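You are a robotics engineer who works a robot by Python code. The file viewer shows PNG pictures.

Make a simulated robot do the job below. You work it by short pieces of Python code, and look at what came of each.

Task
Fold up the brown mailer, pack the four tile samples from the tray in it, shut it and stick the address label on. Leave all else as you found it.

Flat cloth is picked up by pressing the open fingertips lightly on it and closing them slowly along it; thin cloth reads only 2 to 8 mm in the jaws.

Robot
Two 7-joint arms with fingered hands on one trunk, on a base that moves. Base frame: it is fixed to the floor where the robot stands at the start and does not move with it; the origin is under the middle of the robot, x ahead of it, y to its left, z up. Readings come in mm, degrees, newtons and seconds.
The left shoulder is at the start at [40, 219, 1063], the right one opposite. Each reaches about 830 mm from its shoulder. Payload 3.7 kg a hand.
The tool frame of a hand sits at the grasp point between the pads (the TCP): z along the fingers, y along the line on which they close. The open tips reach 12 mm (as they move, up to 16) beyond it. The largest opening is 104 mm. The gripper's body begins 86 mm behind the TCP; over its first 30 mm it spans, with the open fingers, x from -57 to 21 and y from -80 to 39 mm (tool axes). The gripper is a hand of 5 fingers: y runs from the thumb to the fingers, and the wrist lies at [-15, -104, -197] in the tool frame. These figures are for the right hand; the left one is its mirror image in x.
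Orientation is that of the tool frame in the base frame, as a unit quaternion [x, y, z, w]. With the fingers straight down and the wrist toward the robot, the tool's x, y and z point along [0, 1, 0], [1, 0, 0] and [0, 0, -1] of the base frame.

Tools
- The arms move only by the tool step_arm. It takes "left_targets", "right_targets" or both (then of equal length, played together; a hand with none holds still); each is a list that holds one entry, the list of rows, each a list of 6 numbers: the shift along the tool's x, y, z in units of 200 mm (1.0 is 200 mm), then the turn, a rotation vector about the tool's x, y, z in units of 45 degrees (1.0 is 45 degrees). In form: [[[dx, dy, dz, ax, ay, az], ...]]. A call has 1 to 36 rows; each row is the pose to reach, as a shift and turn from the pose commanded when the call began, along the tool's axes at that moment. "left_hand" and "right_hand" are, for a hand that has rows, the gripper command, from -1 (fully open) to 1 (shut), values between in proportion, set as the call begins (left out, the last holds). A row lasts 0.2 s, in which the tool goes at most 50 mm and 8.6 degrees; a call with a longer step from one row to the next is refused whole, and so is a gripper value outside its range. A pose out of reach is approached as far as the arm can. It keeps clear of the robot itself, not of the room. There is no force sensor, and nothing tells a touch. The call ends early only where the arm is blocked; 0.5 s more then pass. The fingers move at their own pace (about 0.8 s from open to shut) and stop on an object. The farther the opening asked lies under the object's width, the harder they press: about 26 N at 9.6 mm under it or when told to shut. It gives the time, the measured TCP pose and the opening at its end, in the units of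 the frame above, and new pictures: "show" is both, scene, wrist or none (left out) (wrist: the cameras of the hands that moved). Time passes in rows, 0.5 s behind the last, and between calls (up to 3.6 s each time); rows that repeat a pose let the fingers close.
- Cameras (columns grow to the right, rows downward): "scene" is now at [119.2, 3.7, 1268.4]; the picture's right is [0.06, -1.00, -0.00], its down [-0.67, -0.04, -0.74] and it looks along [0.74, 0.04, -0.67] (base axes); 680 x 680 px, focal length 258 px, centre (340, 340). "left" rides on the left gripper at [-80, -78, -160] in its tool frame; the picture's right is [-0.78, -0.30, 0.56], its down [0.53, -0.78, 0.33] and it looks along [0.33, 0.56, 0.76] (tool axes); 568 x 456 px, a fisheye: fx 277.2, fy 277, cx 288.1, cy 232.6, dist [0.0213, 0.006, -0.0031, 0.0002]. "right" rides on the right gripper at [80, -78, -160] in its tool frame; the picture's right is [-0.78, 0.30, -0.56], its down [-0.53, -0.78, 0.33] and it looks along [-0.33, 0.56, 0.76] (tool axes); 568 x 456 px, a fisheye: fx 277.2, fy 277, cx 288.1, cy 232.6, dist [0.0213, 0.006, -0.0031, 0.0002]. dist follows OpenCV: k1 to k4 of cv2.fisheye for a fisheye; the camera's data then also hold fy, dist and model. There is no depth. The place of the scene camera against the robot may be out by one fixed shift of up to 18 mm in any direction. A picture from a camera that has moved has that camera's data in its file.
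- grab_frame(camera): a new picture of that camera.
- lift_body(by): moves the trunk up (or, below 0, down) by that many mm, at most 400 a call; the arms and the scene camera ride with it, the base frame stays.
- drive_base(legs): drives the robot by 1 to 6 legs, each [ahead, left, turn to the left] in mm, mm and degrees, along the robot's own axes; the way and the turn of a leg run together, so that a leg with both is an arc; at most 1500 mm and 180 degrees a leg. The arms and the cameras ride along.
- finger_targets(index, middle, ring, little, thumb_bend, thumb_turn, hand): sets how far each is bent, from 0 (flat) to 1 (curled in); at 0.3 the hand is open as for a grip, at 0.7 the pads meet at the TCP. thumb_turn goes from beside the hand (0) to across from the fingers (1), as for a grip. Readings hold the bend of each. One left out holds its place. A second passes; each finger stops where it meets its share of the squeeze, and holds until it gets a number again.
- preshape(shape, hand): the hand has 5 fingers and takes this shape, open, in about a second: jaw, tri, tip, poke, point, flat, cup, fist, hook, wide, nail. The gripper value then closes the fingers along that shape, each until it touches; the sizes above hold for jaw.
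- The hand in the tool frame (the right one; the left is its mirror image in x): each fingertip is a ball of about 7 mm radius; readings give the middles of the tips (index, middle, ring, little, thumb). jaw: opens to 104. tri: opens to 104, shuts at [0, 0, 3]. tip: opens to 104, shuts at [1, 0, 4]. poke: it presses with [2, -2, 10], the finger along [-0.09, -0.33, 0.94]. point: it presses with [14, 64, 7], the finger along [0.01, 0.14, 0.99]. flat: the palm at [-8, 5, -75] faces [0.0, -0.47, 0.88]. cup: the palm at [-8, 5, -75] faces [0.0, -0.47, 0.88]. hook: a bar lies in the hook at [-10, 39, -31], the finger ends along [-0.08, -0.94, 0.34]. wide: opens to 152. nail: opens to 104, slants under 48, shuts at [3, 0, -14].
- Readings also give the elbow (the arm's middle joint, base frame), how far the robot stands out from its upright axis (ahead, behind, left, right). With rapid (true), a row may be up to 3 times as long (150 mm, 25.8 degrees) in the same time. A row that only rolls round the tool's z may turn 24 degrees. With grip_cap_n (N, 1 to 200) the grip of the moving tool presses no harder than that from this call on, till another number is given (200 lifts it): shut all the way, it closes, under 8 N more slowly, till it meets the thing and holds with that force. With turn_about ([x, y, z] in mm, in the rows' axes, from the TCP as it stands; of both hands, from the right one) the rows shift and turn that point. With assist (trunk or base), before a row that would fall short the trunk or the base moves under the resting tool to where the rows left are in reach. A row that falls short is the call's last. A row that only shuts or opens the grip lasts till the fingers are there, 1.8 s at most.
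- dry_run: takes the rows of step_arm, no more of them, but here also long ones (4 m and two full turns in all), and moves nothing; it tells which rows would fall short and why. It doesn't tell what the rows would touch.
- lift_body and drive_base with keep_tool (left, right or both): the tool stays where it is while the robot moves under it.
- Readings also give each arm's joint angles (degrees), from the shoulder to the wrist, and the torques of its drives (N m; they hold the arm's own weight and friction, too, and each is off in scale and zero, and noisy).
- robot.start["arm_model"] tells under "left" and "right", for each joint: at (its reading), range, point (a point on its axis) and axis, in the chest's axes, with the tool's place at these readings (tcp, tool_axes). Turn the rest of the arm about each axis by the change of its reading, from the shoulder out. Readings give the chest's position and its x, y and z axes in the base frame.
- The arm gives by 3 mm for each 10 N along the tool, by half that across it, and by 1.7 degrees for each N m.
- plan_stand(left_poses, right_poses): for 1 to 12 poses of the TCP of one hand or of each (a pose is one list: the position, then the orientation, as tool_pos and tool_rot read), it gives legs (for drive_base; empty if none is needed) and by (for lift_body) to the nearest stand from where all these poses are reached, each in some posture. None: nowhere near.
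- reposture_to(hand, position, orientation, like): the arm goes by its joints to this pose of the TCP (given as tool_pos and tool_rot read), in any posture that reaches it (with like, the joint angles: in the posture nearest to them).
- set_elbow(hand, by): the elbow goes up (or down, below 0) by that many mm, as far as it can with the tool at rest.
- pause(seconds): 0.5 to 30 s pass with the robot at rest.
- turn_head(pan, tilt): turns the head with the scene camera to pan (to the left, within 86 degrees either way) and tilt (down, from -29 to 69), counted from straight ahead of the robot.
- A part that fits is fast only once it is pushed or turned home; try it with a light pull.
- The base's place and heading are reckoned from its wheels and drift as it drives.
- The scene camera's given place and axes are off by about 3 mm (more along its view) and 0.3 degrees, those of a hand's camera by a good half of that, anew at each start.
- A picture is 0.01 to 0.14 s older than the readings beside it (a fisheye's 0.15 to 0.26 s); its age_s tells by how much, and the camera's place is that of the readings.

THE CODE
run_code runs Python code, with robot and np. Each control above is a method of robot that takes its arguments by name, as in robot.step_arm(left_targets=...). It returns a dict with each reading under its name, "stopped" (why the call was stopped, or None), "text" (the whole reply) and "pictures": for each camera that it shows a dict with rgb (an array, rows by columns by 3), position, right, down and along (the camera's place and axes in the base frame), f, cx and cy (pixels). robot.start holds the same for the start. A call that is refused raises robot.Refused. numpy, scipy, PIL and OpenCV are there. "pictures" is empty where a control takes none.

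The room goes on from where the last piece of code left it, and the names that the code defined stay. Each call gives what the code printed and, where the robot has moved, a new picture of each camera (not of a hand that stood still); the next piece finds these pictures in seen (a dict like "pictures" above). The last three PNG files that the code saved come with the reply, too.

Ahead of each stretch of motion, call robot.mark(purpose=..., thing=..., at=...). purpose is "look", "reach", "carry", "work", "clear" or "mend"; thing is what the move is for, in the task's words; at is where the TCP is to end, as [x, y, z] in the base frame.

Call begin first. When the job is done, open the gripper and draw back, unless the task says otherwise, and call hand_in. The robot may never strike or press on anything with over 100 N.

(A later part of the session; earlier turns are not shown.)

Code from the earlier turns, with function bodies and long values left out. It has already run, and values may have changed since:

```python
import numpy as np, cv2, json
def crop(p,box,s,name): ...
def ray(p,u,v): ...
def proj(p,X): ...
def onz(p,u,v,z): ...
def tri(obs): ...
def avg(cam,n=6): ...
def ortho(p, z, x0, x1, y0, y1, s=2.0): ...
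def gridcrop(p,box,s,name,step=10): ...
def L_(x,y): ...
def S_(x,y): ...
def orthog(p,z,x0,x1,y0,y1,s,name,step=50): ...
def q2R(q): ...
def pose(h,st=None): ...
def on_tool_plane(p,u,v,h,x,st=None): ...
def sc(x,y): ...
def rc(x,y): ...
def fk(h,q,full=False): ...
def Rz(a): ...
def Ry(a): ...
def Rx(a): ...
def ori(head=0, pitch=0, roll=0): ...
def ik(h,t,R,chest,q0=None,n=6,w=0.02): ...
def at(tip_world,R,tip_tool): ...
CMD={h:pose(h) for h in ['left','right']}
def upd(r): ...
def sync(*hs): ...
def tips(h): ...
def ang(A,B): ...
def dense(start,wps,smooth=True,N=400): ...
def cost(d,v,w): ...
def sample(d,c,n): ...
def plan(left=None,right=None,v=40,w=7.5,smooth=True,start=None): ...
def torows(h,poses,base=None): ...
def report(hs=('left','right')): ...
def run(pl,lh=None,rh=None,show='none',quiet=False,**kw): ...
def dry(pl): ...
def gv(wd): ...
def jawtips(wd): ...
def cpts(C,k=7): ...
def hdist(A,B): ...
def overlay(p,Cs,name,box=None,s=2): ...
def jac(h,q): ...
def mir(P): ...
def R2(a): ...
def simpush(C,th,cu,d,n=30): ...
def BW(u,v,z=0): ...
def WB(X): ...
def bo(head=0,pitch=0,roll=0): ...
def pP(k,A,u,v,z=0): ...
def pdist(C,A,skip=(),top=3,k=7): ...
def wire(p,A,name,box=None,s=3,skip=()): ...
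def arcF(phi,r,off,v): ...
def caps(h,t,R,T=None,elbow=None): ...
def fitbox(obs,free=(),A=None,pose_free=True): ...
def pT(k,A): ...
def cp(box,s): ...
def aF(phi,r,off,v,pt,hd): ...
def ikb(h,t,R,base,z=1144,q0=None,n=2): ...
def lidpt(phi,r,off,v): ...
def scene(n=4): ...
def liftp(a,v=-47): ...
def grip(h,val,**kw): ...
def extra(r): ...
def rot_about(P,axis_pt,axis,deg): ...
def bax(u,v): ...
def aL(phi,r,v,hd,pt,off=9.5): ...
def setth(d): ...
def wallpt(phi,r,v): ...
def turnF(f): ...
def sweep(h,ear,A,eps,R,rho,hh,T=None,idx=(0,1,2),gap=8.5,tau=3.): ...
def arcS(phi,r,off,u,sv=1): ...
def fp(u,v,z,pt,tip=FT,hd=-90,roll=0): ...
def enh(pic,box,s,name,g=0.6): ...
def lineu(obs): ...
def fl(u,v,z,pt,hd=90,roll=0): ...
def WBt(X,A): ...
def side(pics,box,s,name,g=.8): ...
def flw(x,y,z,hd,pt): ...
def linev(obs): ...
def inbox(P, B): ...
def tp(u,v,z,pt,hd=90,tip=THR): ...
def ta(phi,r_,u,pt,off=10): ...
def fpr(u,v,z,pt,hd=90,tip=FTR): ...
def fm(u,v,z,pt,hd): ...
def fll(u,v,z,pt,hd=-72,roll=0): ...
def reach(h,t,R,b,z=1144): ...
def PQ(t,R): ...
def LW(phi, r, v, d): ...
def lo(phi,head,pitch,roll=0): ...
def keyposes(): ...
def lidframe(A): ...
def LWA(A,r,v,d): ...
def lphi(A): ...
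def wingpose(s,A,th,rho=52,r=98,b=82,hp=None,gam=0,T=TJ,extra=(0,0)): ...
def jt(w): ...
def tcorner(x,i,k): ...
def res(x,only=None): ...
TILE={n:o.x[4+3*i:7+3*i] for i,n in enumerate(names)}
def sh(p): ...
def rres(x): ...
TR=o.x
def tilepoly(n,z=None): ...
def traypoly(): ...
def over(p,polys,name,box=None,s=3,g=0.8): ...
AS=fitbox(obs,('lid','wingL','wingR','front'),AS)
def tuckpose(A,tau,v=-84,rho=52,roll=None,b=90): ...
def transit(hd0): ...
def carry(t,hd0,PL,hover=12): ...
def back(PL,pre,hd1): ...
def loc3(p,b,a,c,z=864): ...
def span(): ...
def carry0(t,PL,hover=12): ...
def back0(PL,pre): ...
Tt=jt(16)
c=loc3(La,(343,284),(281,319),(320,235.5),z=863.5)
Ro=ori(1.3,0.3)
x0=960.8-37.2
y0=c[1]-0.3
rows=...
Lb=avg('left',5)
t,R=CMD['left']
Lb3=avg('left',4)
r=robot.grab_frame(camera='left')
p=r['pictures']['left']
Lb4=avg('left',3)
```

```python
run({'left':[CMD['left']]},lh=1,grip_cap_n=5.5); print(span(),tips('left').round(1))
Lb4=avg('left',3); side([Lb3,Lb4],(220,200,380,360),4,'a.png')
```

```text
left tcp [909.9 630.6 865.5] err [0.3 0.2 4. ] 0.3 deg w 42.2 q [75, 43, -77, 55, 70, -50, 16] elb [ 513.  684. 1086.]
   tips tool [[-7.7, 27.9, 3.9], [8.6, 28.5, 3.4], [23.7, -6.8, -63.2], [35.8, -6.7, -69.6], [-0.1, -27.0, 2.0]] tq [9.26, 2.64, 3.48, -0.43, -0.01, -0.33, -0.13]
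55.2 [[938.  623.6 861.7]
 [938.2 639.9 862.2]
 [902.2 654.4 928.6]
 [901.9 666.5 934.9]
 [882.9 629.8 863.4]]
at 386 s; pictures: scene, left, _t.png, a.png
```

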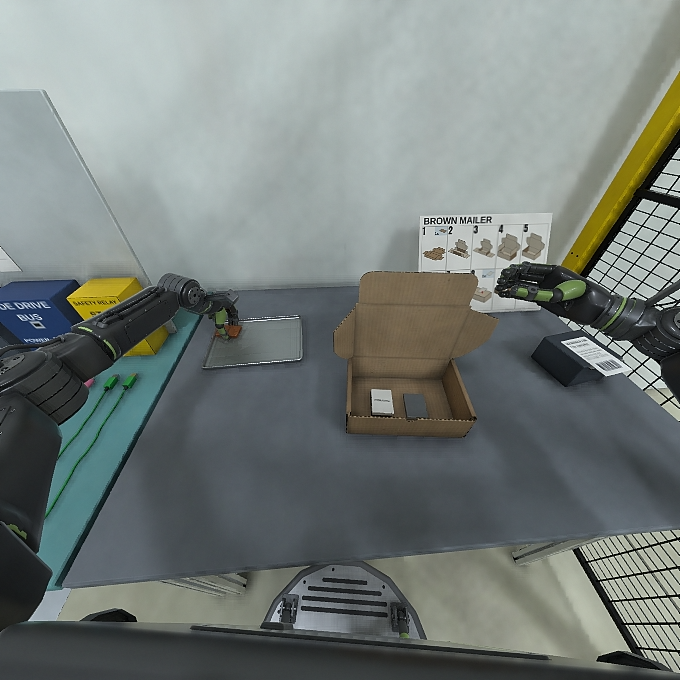

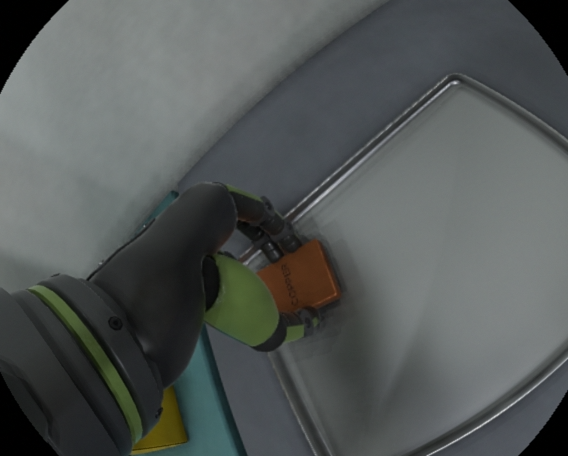

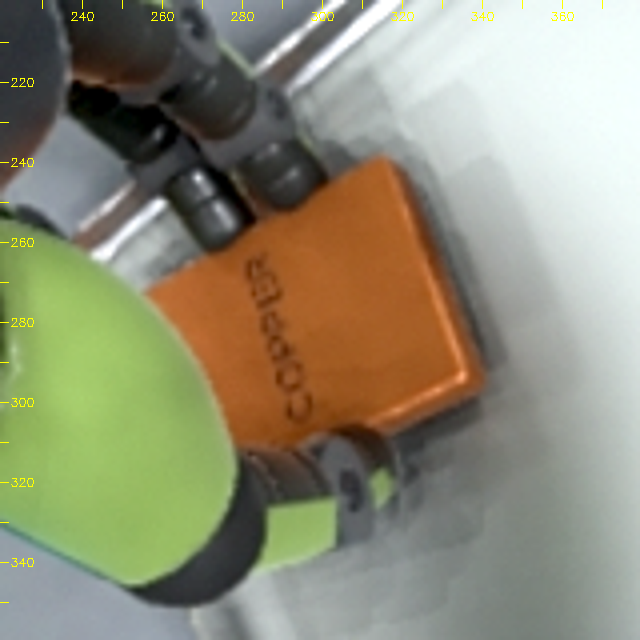

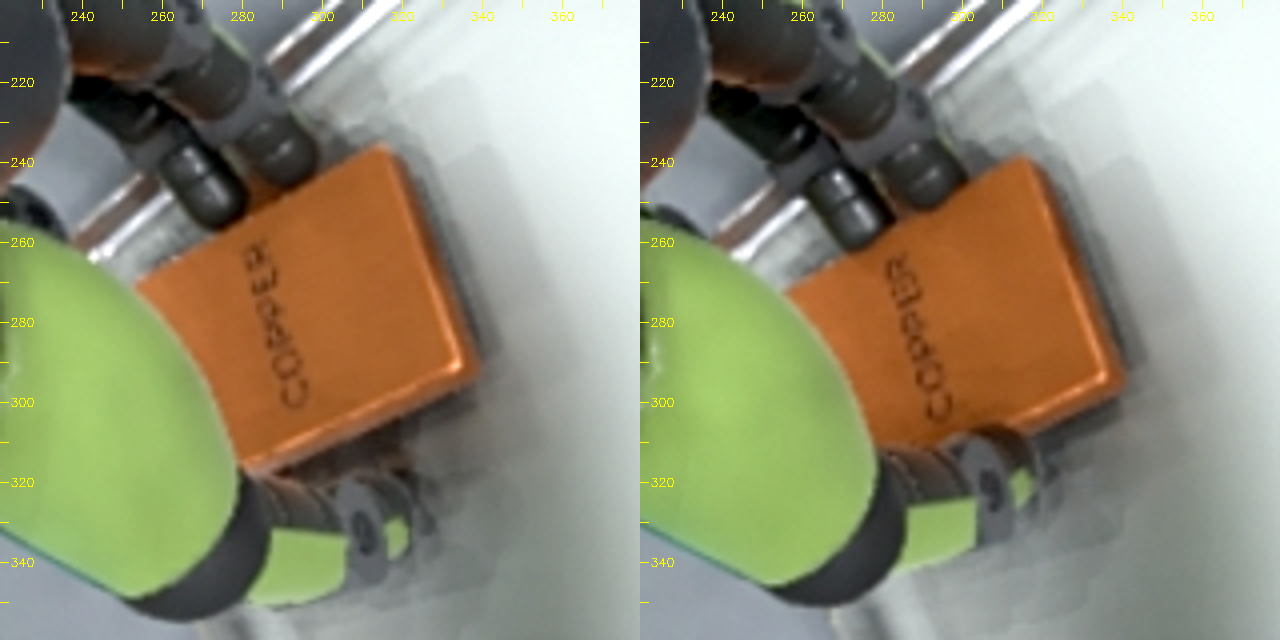

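```python
t,R=CMD['left']; m=BW(-48,185,0)[:2]; Rm=ori(-14,0.3)
def P_(f,z): return (np.r_[t[:2]*(1-f)+m*f,z],ori(1.3-15.3*f,0.3))
rows=[P_(0,869),P_(.04,877),P_(.15,880),P_(.27,880),P_(.39,880),P_(.51,880),P_(.63,878),P_(.75,874),P_(.86,871),P_(.95,869),P_(1,866),P_(1,862),P_(1,860.5)]
print([round(np.linalg.norm(a[0]-b[0])) for a,b in zip(rows[1:],rows[:-1])],pdist(caps('left',*rows[-1],Tt),AS)); d=dry({'left':rows})
if 'every row' in d['text']:
    robot.mark(purpose='carry',thing='orange tile sample',at=[float(x) for x in BW(-10,-35,20)])
    run({'left':rows}); print(span(),tips('left').round(1))
    Lc=avg('left',3); side([Lb4,Lc],(220,200,380,360),4,'a.png')
```

```text
[18, 44, 48, 48, 48, 48, 48, 44, 36, 20, 4, 2] [(36.9, 'outL', 'palm'), (39.3, 'inL', 'palm'), (41.0, 'earFL', 'palm')]
13 rows; every row is in reach
left fingertips at the last pose, as now bent (base frame): [[663.0, 328.0, 858.0], [668.0, 344.0, 859.0], [636.0, 368.0, 924.0], [639.0, 379.0, 930.0], [610.0, 349.0, 859.0]]
left tcp [637.1 342.3 862.8] err [-0.4  0.6  2.3] 0.2 deg w 0.1 q [69, 41, -87, 130, 35, -82, 77] elb [ 509.  676. 1057.]
   tips tool [[-7.9, 2.0, 3.0], [10.3, 3.1, 3.7], [25.3, -7.1, -60.7], [36.2, -8.5, -65.4], [0.1, -5.3, 2.5]] tq [9.02, 2.41, 6.06, 0.03, -0.63, -0.2, -0.13]
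7.8 [[637.2 334.1 859.8]
 [642.6 351.6 859.1]
 [636.  368.7 923.4]
 [637.2 379.6 928.1]
 [632.  343.7 860.3]]
at 390 s; pictures: scene, left, _t.png, a.png
```

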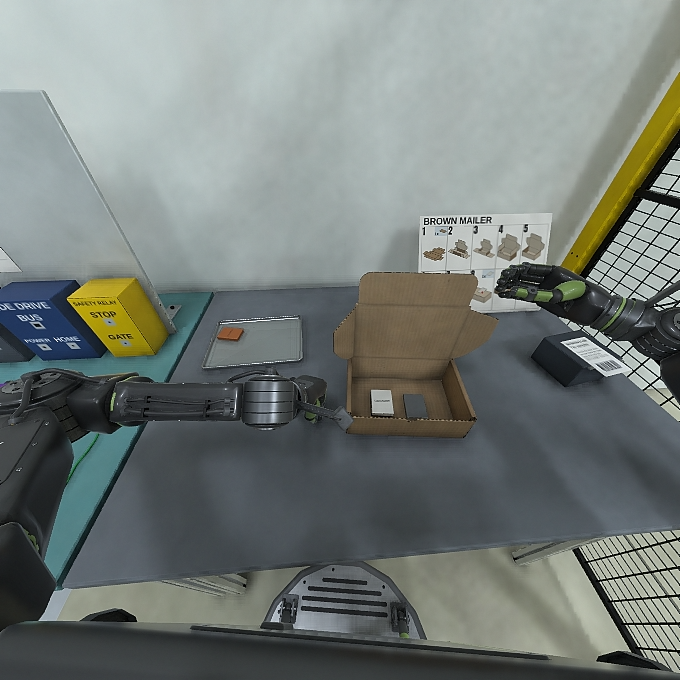

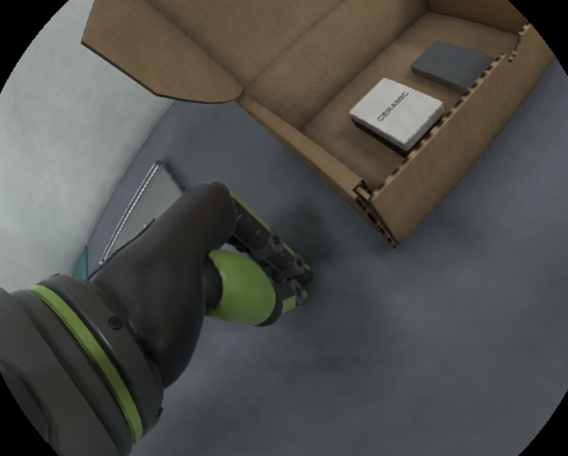

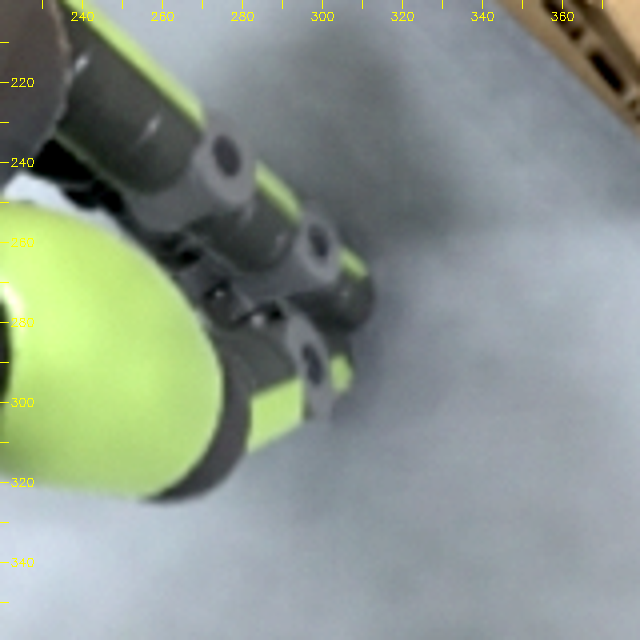

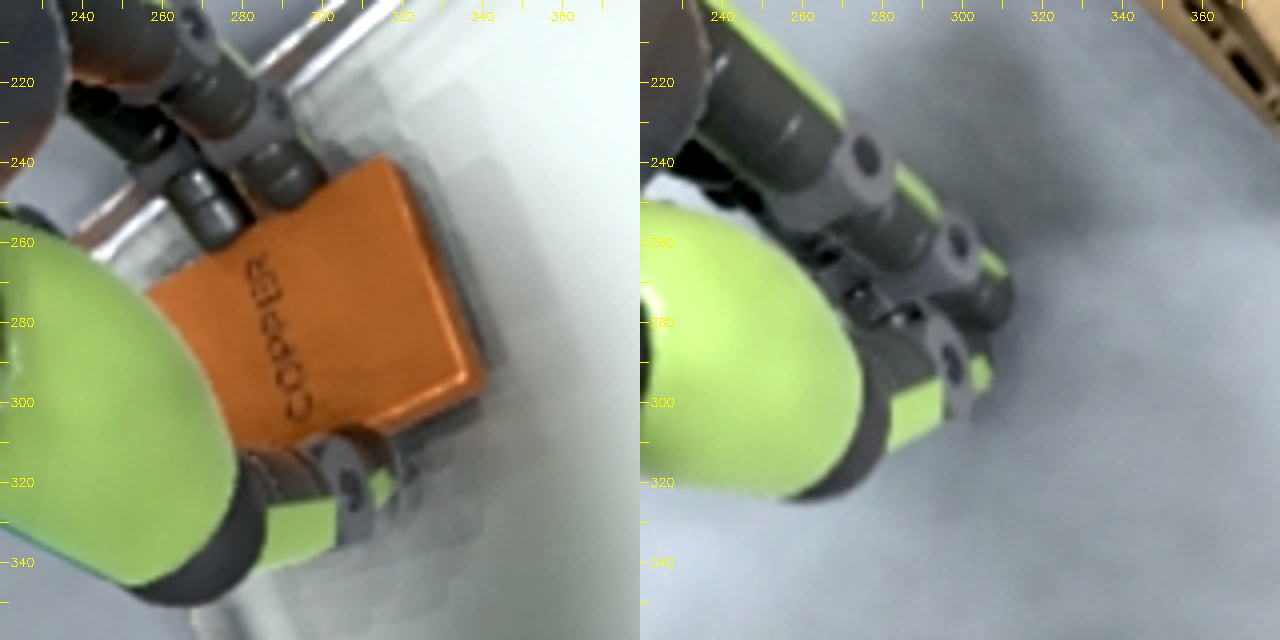

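```python
S19=scene(8); enh(S19,(195,305,315,375),9,'b.png',g=0.8)
c=np.array([903.,626.,1.]); Ro=ori(c[2],0.6); preO=(np.r_[c[:2],888.],Ro)
t,R=CMD['left']
pb=plan(left=[(t+[8,8,22],R),preO],v=46)['left']; print(len(pb),[round(a[0][2]) for a in pb])
robot.mark(purpose='mend',thing='orange tile sample',at=[903.,626.,865.])
run({'left':pb[:1]},quiet=True) if False else None
run({'left':pb},lh=gv(54),grip_cap_n=26)
La=avg('left',6); enh(La,(235,200,385,350),7,'a.png',g=0.8)
```

```text
11 [878, 884, 886, 887, 887, 888, 888, 888, 888, 888, 888]
left tcp [902.7 627.6 887.8] err [-0.3  1.6 -0.2] 0.6 deg w 54.4 q [78, 45, -78, 60, 70, -52, 19] elb [ 505.  694. 1101.]
   tips tool [[-7.9, 33.8, 4.1], [9.5, 34.2, 3.9], [24.8, -7.6, -55.0], [35.4, -7.6, -62.1], [-0.2, -35.0, 3.2]] tq [13.9, 3.23, 6.02, -0.36, -0.18, 0.36, -0.07]
at 392 s; pictures: scene, left, b.png, a.png
```

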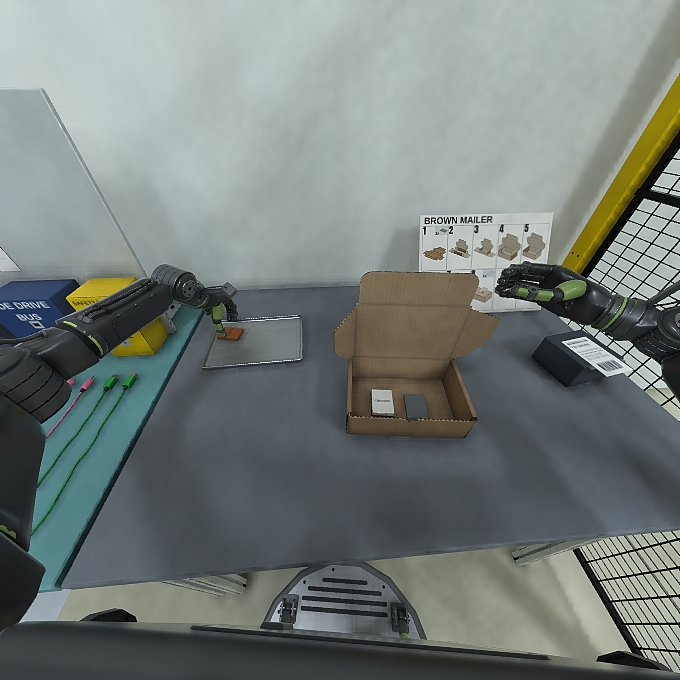

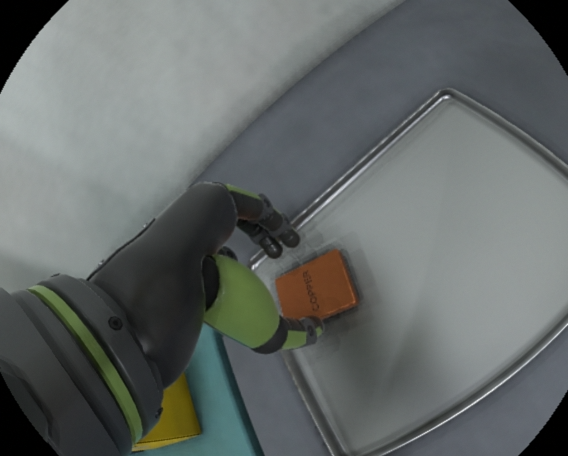

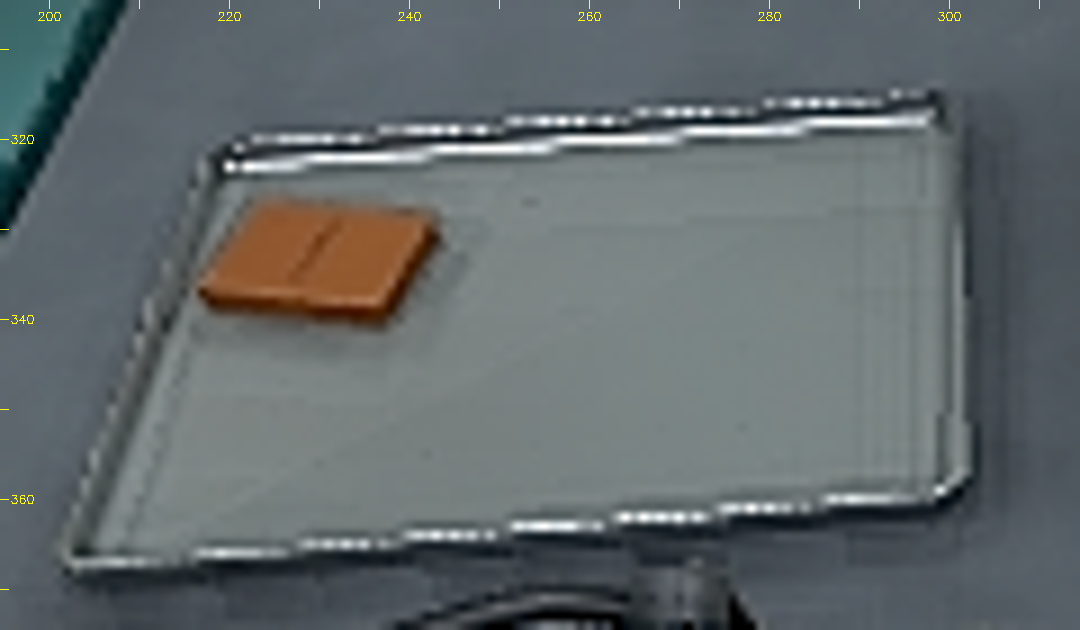

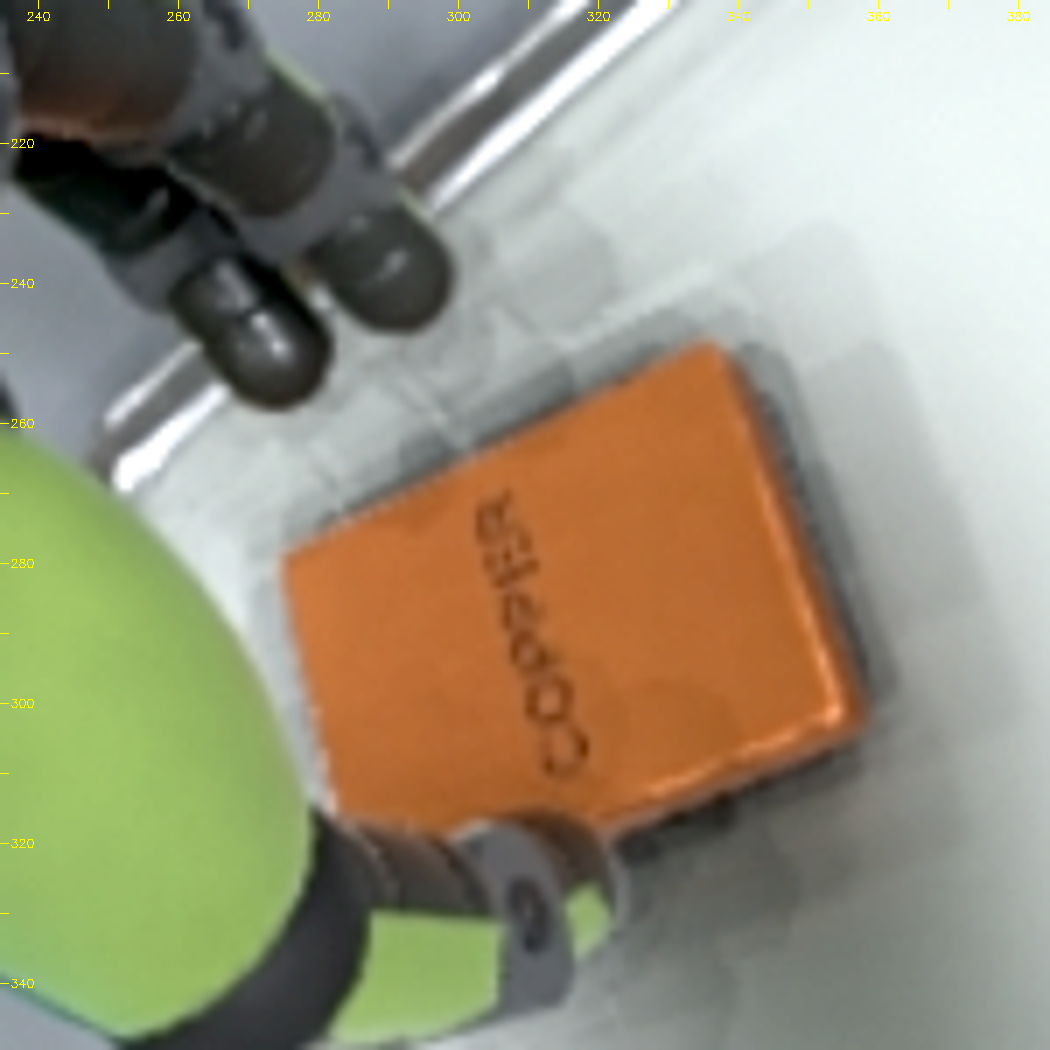

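```python
b_,c_,d_=[onz(La,*px,863.5)[:2] for px in[(355,302),(337,247.5),(274.5,279)]]
cen=(b_+d_)/2; e=d_-c_; yaw=np.degrees(np.arctan2(e[1],e[0]))-90; print(cen,yaw,np.linalg.norm(e),np.linalg.norm(c_-b_))
cen=cen+np.array([0,-0.8]); TILE['orange']=np.r_[cen,yaw]; Ro=ori(yaw,0.7); g=(np.r_[cen,866.2],Ro)
robot.mark(purpose='mend',thing='orange tile sample',at=[float(x) for x in g[0]])
run({'left':[(g[0]+[0,0,h],Ro) for h in(16,8,3,0.5,0)]}); print(tips('left').round(1))
if pose('left')[0][2]<868:
    run({'left':[g]*5},lh=1,grip_cap_n=5); print(span(),tips('left').round(1))
Lb=avg('left',3); enh(Lb,(220,200,380,360),5,'a.png',g=0.8)
```

```text
[900.56692424 626.63622882] -4.483541988527264 60.726072680577374 44.638621812376115
left tcp [900.1 627.3 865.4] err [-0.5  1.5 -0.8] 0.4 deg w 54.4 q [75, 45, -77, 58, 74, -49, 10] elb [ 503.  693. 1088.]
   tips tool [[-7.9, 33.8, 4.1], [9.5, 34.2, 3.9], [24.8, -7.6, -55.0], [35.4, -7.6, -62.1], [-0.2, -35.0, 3.2]] tq [12.63, 2.63, 6.06, -0.87, -0.04, 0.34, -0.15]
[[933.2 616.8 861.6]
 [935.  634.1 861.7]
 [894.1 652.9 920.2]
 [894.8 663.5 927.3]
 [865.2 629.8 861.9]]
left tcp [899.8 627.1 865.3] err [-0.8  1.3 -0.9] 0.5 deg w 40.9 q [75, 45, -77, 58, 74, -49, 10] elb [ 508.  694. 1091.]
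   tips tool [[-9.1, 27.0, 3.6], [9.2, 26.7, 4.4], [25.3, -7.0, -62.6], [35.7, -8.2, -67.9], [0.1, -30.8, 3.7]] tq [12.96, 2.54, 5.82, -0.36, -0.05, 0.32, -0.1]
57.6 [[926.  615.9 861.9]
 [927.2 634.2 861. ]
 [894.5 653.1 927.8]
 [894.1 663.6 933. ]
 [869.1 629.6 861.5]]
at 395 s; pictures: scene, left, a.png
```

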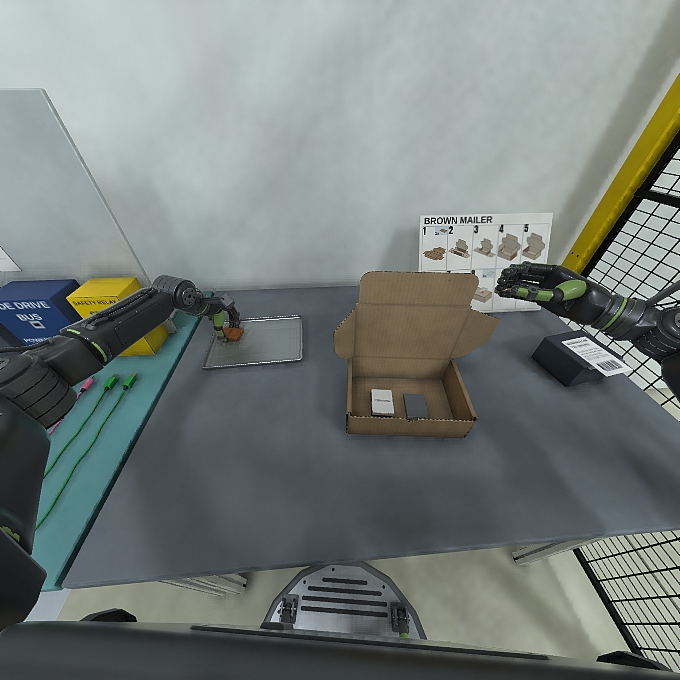

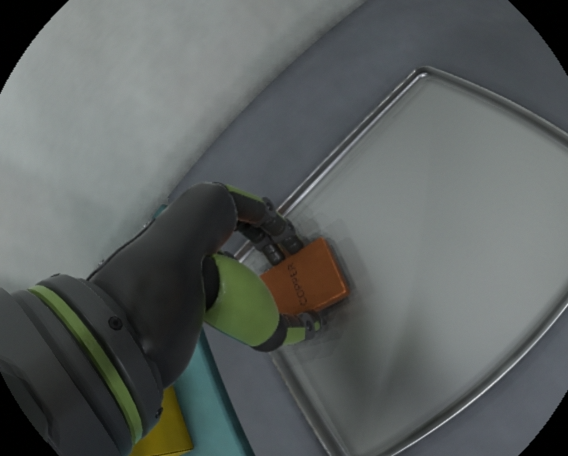

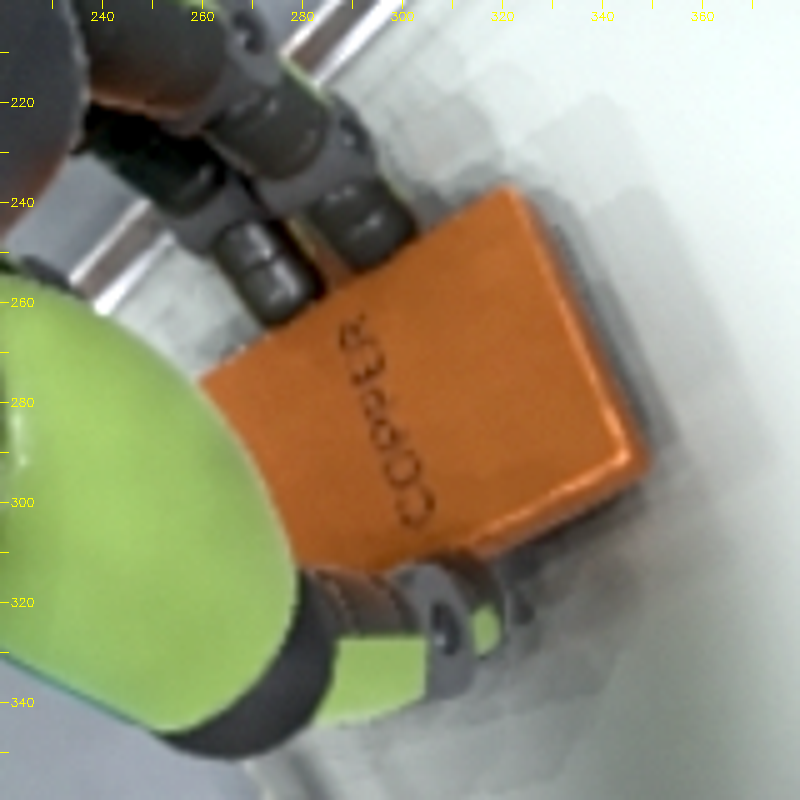

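```python
report()
print(span())
print(CMD)
```

```text
left tcp [899.8 627.1 865.3] err [-0.8  1.3 -0.9] 0.5 deg w 40.9 q [75, 45, -77, 58, 74, -49, 10] elb [ 508.  694. 1091.]
   tips tool [[-9.1, 27.0, 3.6], [9.2, 26.7, 4.4], [25.3, -7.0, -62.6], [35.7, -8.2, -67.9], [0.1, -30.8, 3.7]] tq [12.96, 2.54, 5.82, -0.36, -0.05, 0.32, -0.1]
right tcp [ 756.3   -7.9 1129.1] err [ 1.  -1.3  0.2] 0.3 deg w 30.5 q [32, 59, -14, 91, 136, -48, 23] elb [ 376. -226. 1014.]
   tips tool [[5.9, 22.2, 4.1], [-10.4, 21.6, 4.7], [-26.8, 21.3, 0.3], [-43.1, 23.7, -11.8], [0.2, -22.8, 2.7]] tq [9.34, 9.7, 6.13, 3.73, 0.57, 0.83, -0.11]
57.6
{'left': (array([900.56692424, 625.83622882, 866.2       ]), array([[ 7.81727315e-02,  9.96865428e-01,  1.21796147e-02],
       [ 9.96939830e-01, -7.81668974e-02, -9.55036326e-04],
       [ 0.00000000e+00,  1.22170008e-02, -9.99925370e-01]])), 'right': (array([ 755.32213339,   -6.60001114, 1128.91143364]), array([[-6.00422979e-02,  9.98194162e-01, -1.82671598e-03],
       [-1.09680408e-04,  1.82342027e-03,  9.99998332e-01],
       [ 9.98195828e-01,  6.00423981e-02, -2.22044605e-16]]))}
at 395 s; pictures: none, as the robot has not moved
```

```python
pL=avg('left',4); pS=scene(4)
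from PIL import Image
Image.fromarray(pL['rgb'].astype(np.uint8)).resize((1136,912),Image.LANCZOS).save('L.png')
Image.fromarray(pS['rgb'].astype(np.uint8)).resize((1360,1360),Image.LANCZOS).save('S.png')
print(TR, TILE)
```

```text
[879.85959971 539.179575     9.39762926  99.10386482 128.28200272
 863.23688004] {'grey': array([740.7141589 , 453.44057841,  62.82648511]), 'black': array([825.27180434, 481.01329893,  36.55797157]), 'white': array([806.01257829, 604.24812646,  -8.55419832]), 'orange': array([900.56692424, 625.83622882,  -4.48354199])}
at 395 s; pictures: L.png, S.png
```

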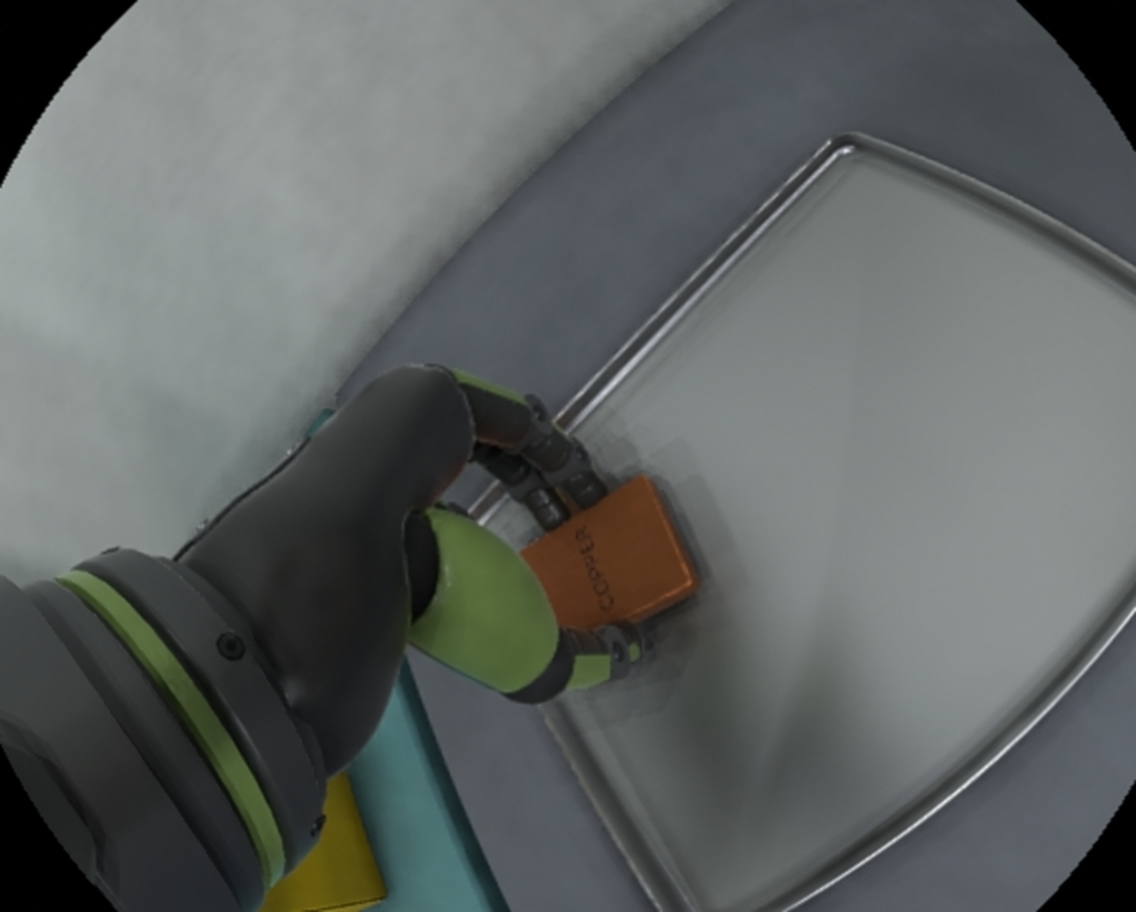

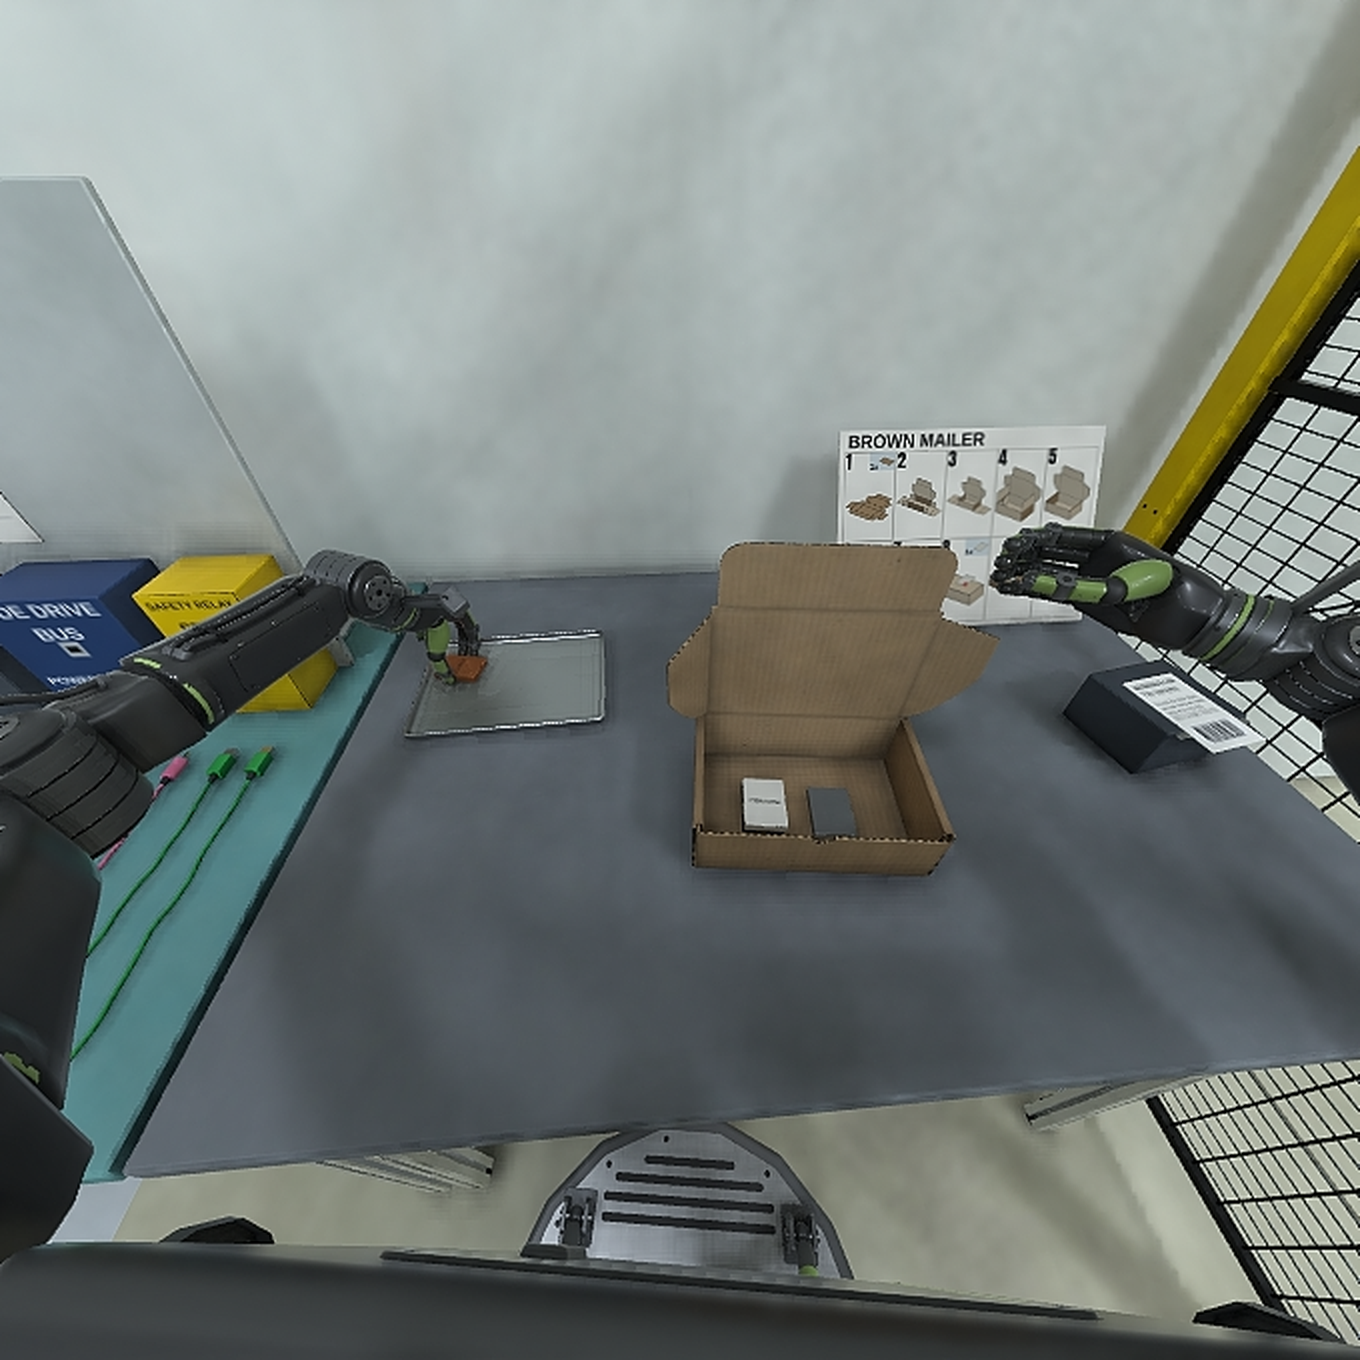

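```python
t0,R0=CMD['left']
robot.mark(purpose='carry',thing='copper tile sample',at=[772,590,868])
P=lambda x,y,z:(np.array([x,y,z],float),R0)
x,y=t0[:2]
rows=[P(x,y,861),P(x,y,858),P(x,y,857.5),P(x,y,857.5),P(x,y,866),P(x-4,y-1,878),P(x-36,y-10,883),P(x-80,y-23,883),P(783,593,882),P(772,590,877),P(772,590,870),P(772,590,867.5)]+[P(772,590,867.5)]*4
d=dry({'left':rows}); print(d['text'][:200])
r=run({'left':rows},grip_cap_n=5,show='wrist'); print(span())
```

```text
16 rows; every row is in reach
left fingertips at the last pose, as now bent (base frame): [[797.0, 580.0, 864.0], [800.0, 598.0, 864.0], [766.0, 617.0, 929.0], [766.0, 628.0, 935.0], [741.0, 593.0, 864.0]]
every row is in reach
left fingertips at the last pose, as now bent (base frame): [[797.0, 580.0, 864.0], [800.0, 598.0, 864.0], [766.0, 617.0, 929.0], [766.0, 628.0, 935.0], [741.0, 593.0, 864.0]]
left tcp [771.3 590.9 870.9] err [-0.7  0.9  3.4] 0.3 deg w 39.8 q [71, 66, -79, 101, 58, -53, 39] elb [ 416.  767. 1100.]
   tips tool [[-7.9, 25.3, 4.6], [8.9, 26.3, 4.2], [25.0, -6.7, -64.0], [35.7, -6.0, -68.6], [0.1, -30.8, 3.7]] tq [7.65, 2.96, 6.06, -0.83, -0.15, 0.09, -0.1]
56.6
at 399 s; pictures: scene, left
```

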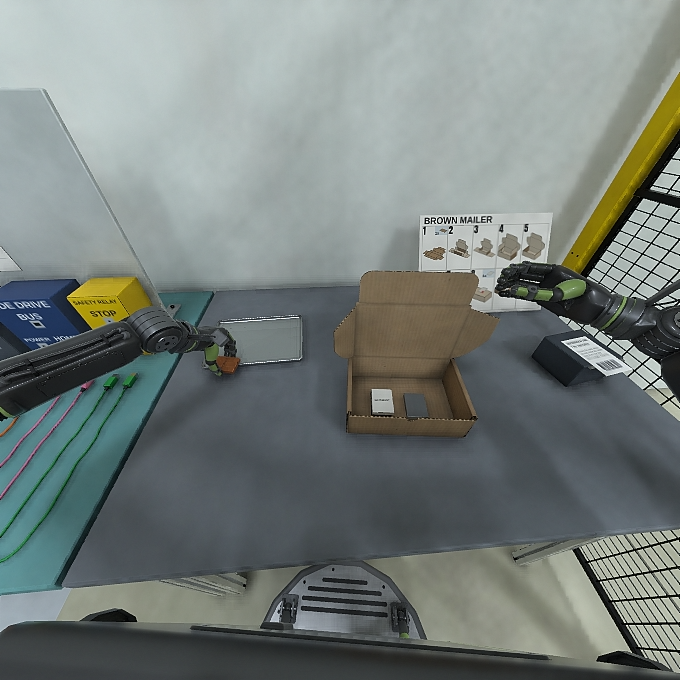

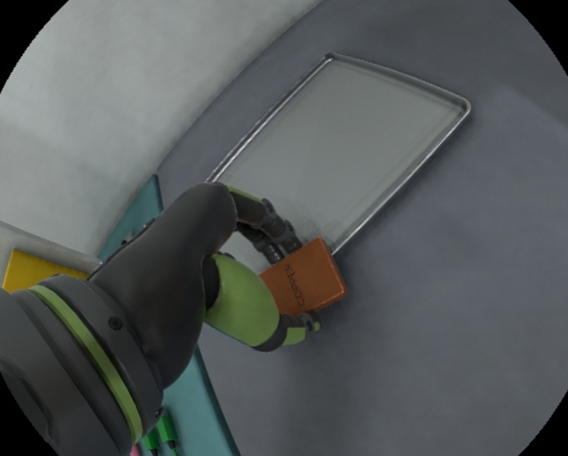

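```python
pL2=avg('left',6)
side([pL,pL2],(240,200,380,360),6,'cmp.png')
print(tips('left'))
```

```text
[[795.97056773 581.03003155 866.70395297]
 [798.26835091 597.70373024 867.03253262]
 [765.67472834 616.74144751 934.66884748]
 [767.14064439 627.38305704 939.22376095]
 [740.65551505 593.36948207 866.75787489]]
at 399 s; pictures: _t.png, cmp.png
```

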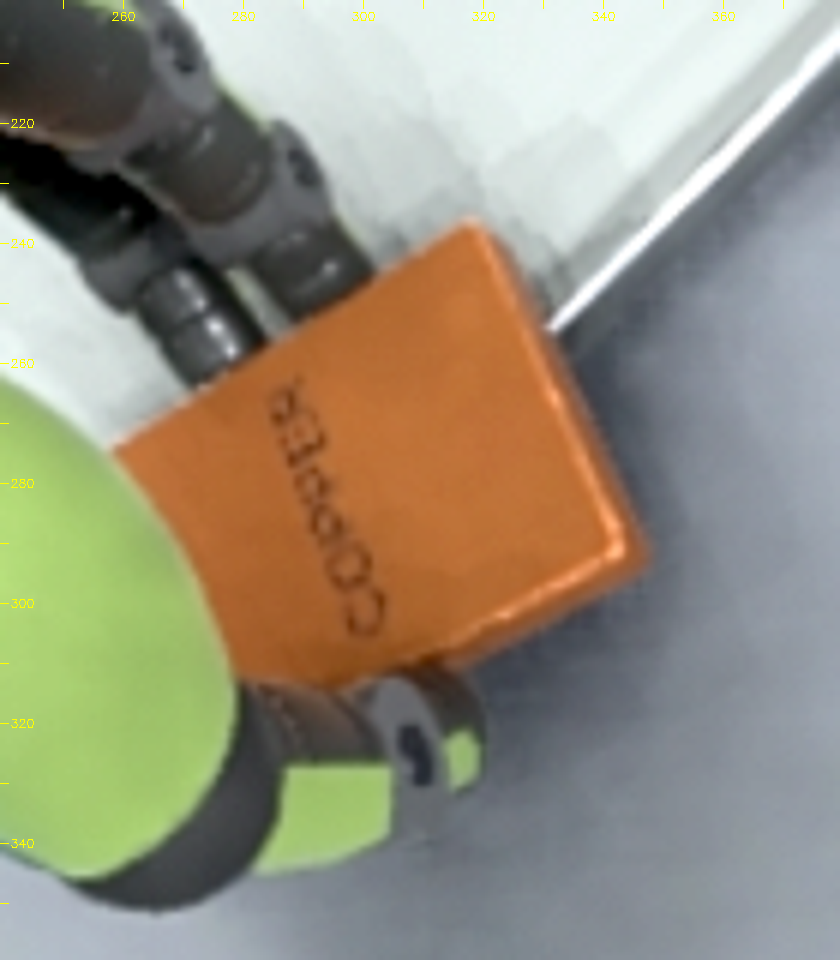

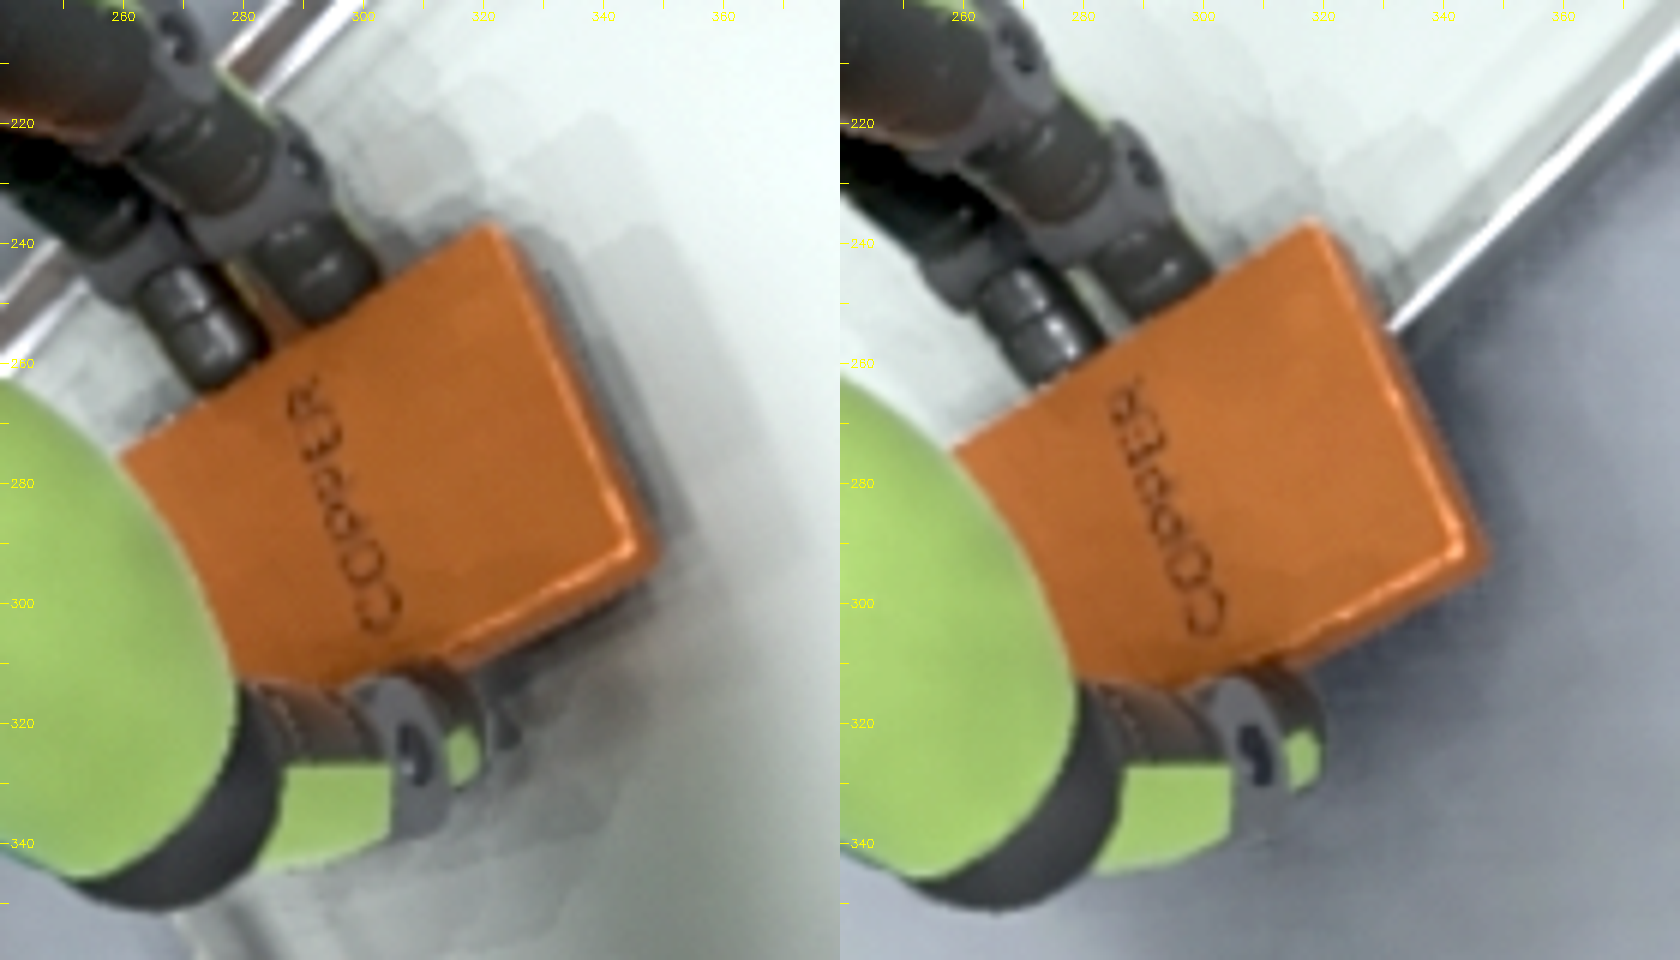

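```python
PL=(BW(-11,-33,20.5),bo(0,0))
t=CMD['left'][0]
wp=[(np.array([766,584,892.]),ori(-6,0))]+carry0(t,PL,hover=0)[1:]
pl=plan(left=wp,v=44)
print(len(pl['left']),[p[0].round() for p in pl['left']])
d=dry(pl); print(d['text'][:100])
assert 'every row' in d['text']
robot.mark(purpose='carry',thing='copper tile sample',at=PL[0].round().tolist())
r=run(pl,grip_cap_n=9,show='wrist'); print(span())
```

```text
16 [array([768., 586., 885.]), array([753., 567., 910.]), array([733., 535., 927.]), array([713., 501., 939.]), array([692., 466., 948.]), array([670., 432., 955.]), array([645., 399., 961.]), array([630., 361., 964.]), array([631., 319., 966.]), array([631., 278., 966.]), array([636., 237., 965.]), array([648., 197., 961.]), array([662., 159., 952.]), array([672., 128., 928.]), array([675., 124., 893.]), array([675., 124., 875.])]
16 rows; every row is in reach
left fingertips at the last pose, as now bent (base frame): [[701.0, 117.0, 872.0], [701.0, 134.0, 872.0], [669.0, 150.0, 940.0], [669.0, 161.0, 945.0], [644.0, 124.0, 873.0]]
every row is in reach
left fingertips at the last pose, as now bent (base frame): [[701.0, 117.0, 87
left tcp [674.8 123.9 876.2] err [-0.1  0.1  1.4] 0.5 deg w 39.8 q [80, -5, -93, 91, 44, -92, 97] elb [ 582.  437. 1089.]
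   tips tool [[-7.9, 25.3, 4.6], [8.5, 26.0, 3.7], [24.6, -3.7, -65.2], [37.5, -5.1, -70.0], [0.0, -30.1, 2.7]] tq [12.59, -0.14, 7.62, -0.24, -0.96, -0.51, -0.05]
55.8
at 403 s; pictures: scene, left
```

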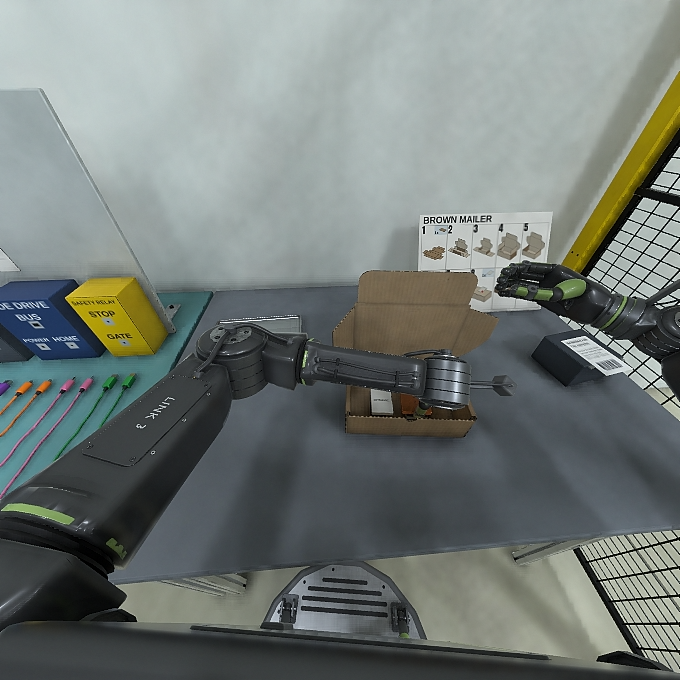

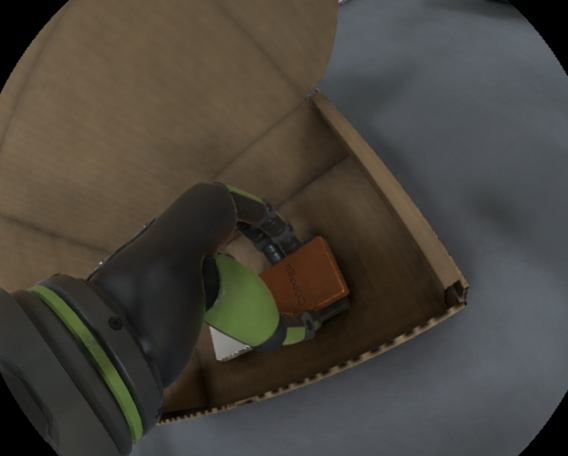

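```python
pL3=avg('left',6)
side([pL2,pL3],(200,200,380,380),5,'cmp.png')
print([WB(x).round(1) for x in tips('left')])
```

```text
[array([ 14.1, -40.9,  17.2]), array([ 14.9, -24.5,  18. ]), array([-14.3,  -8.1,  87. ]), array([-15.6,   4.9,  91.8]), array([-41.2, -32.7,  19.4])]
at 403 s; pictures: _t.png, cmp.png
```

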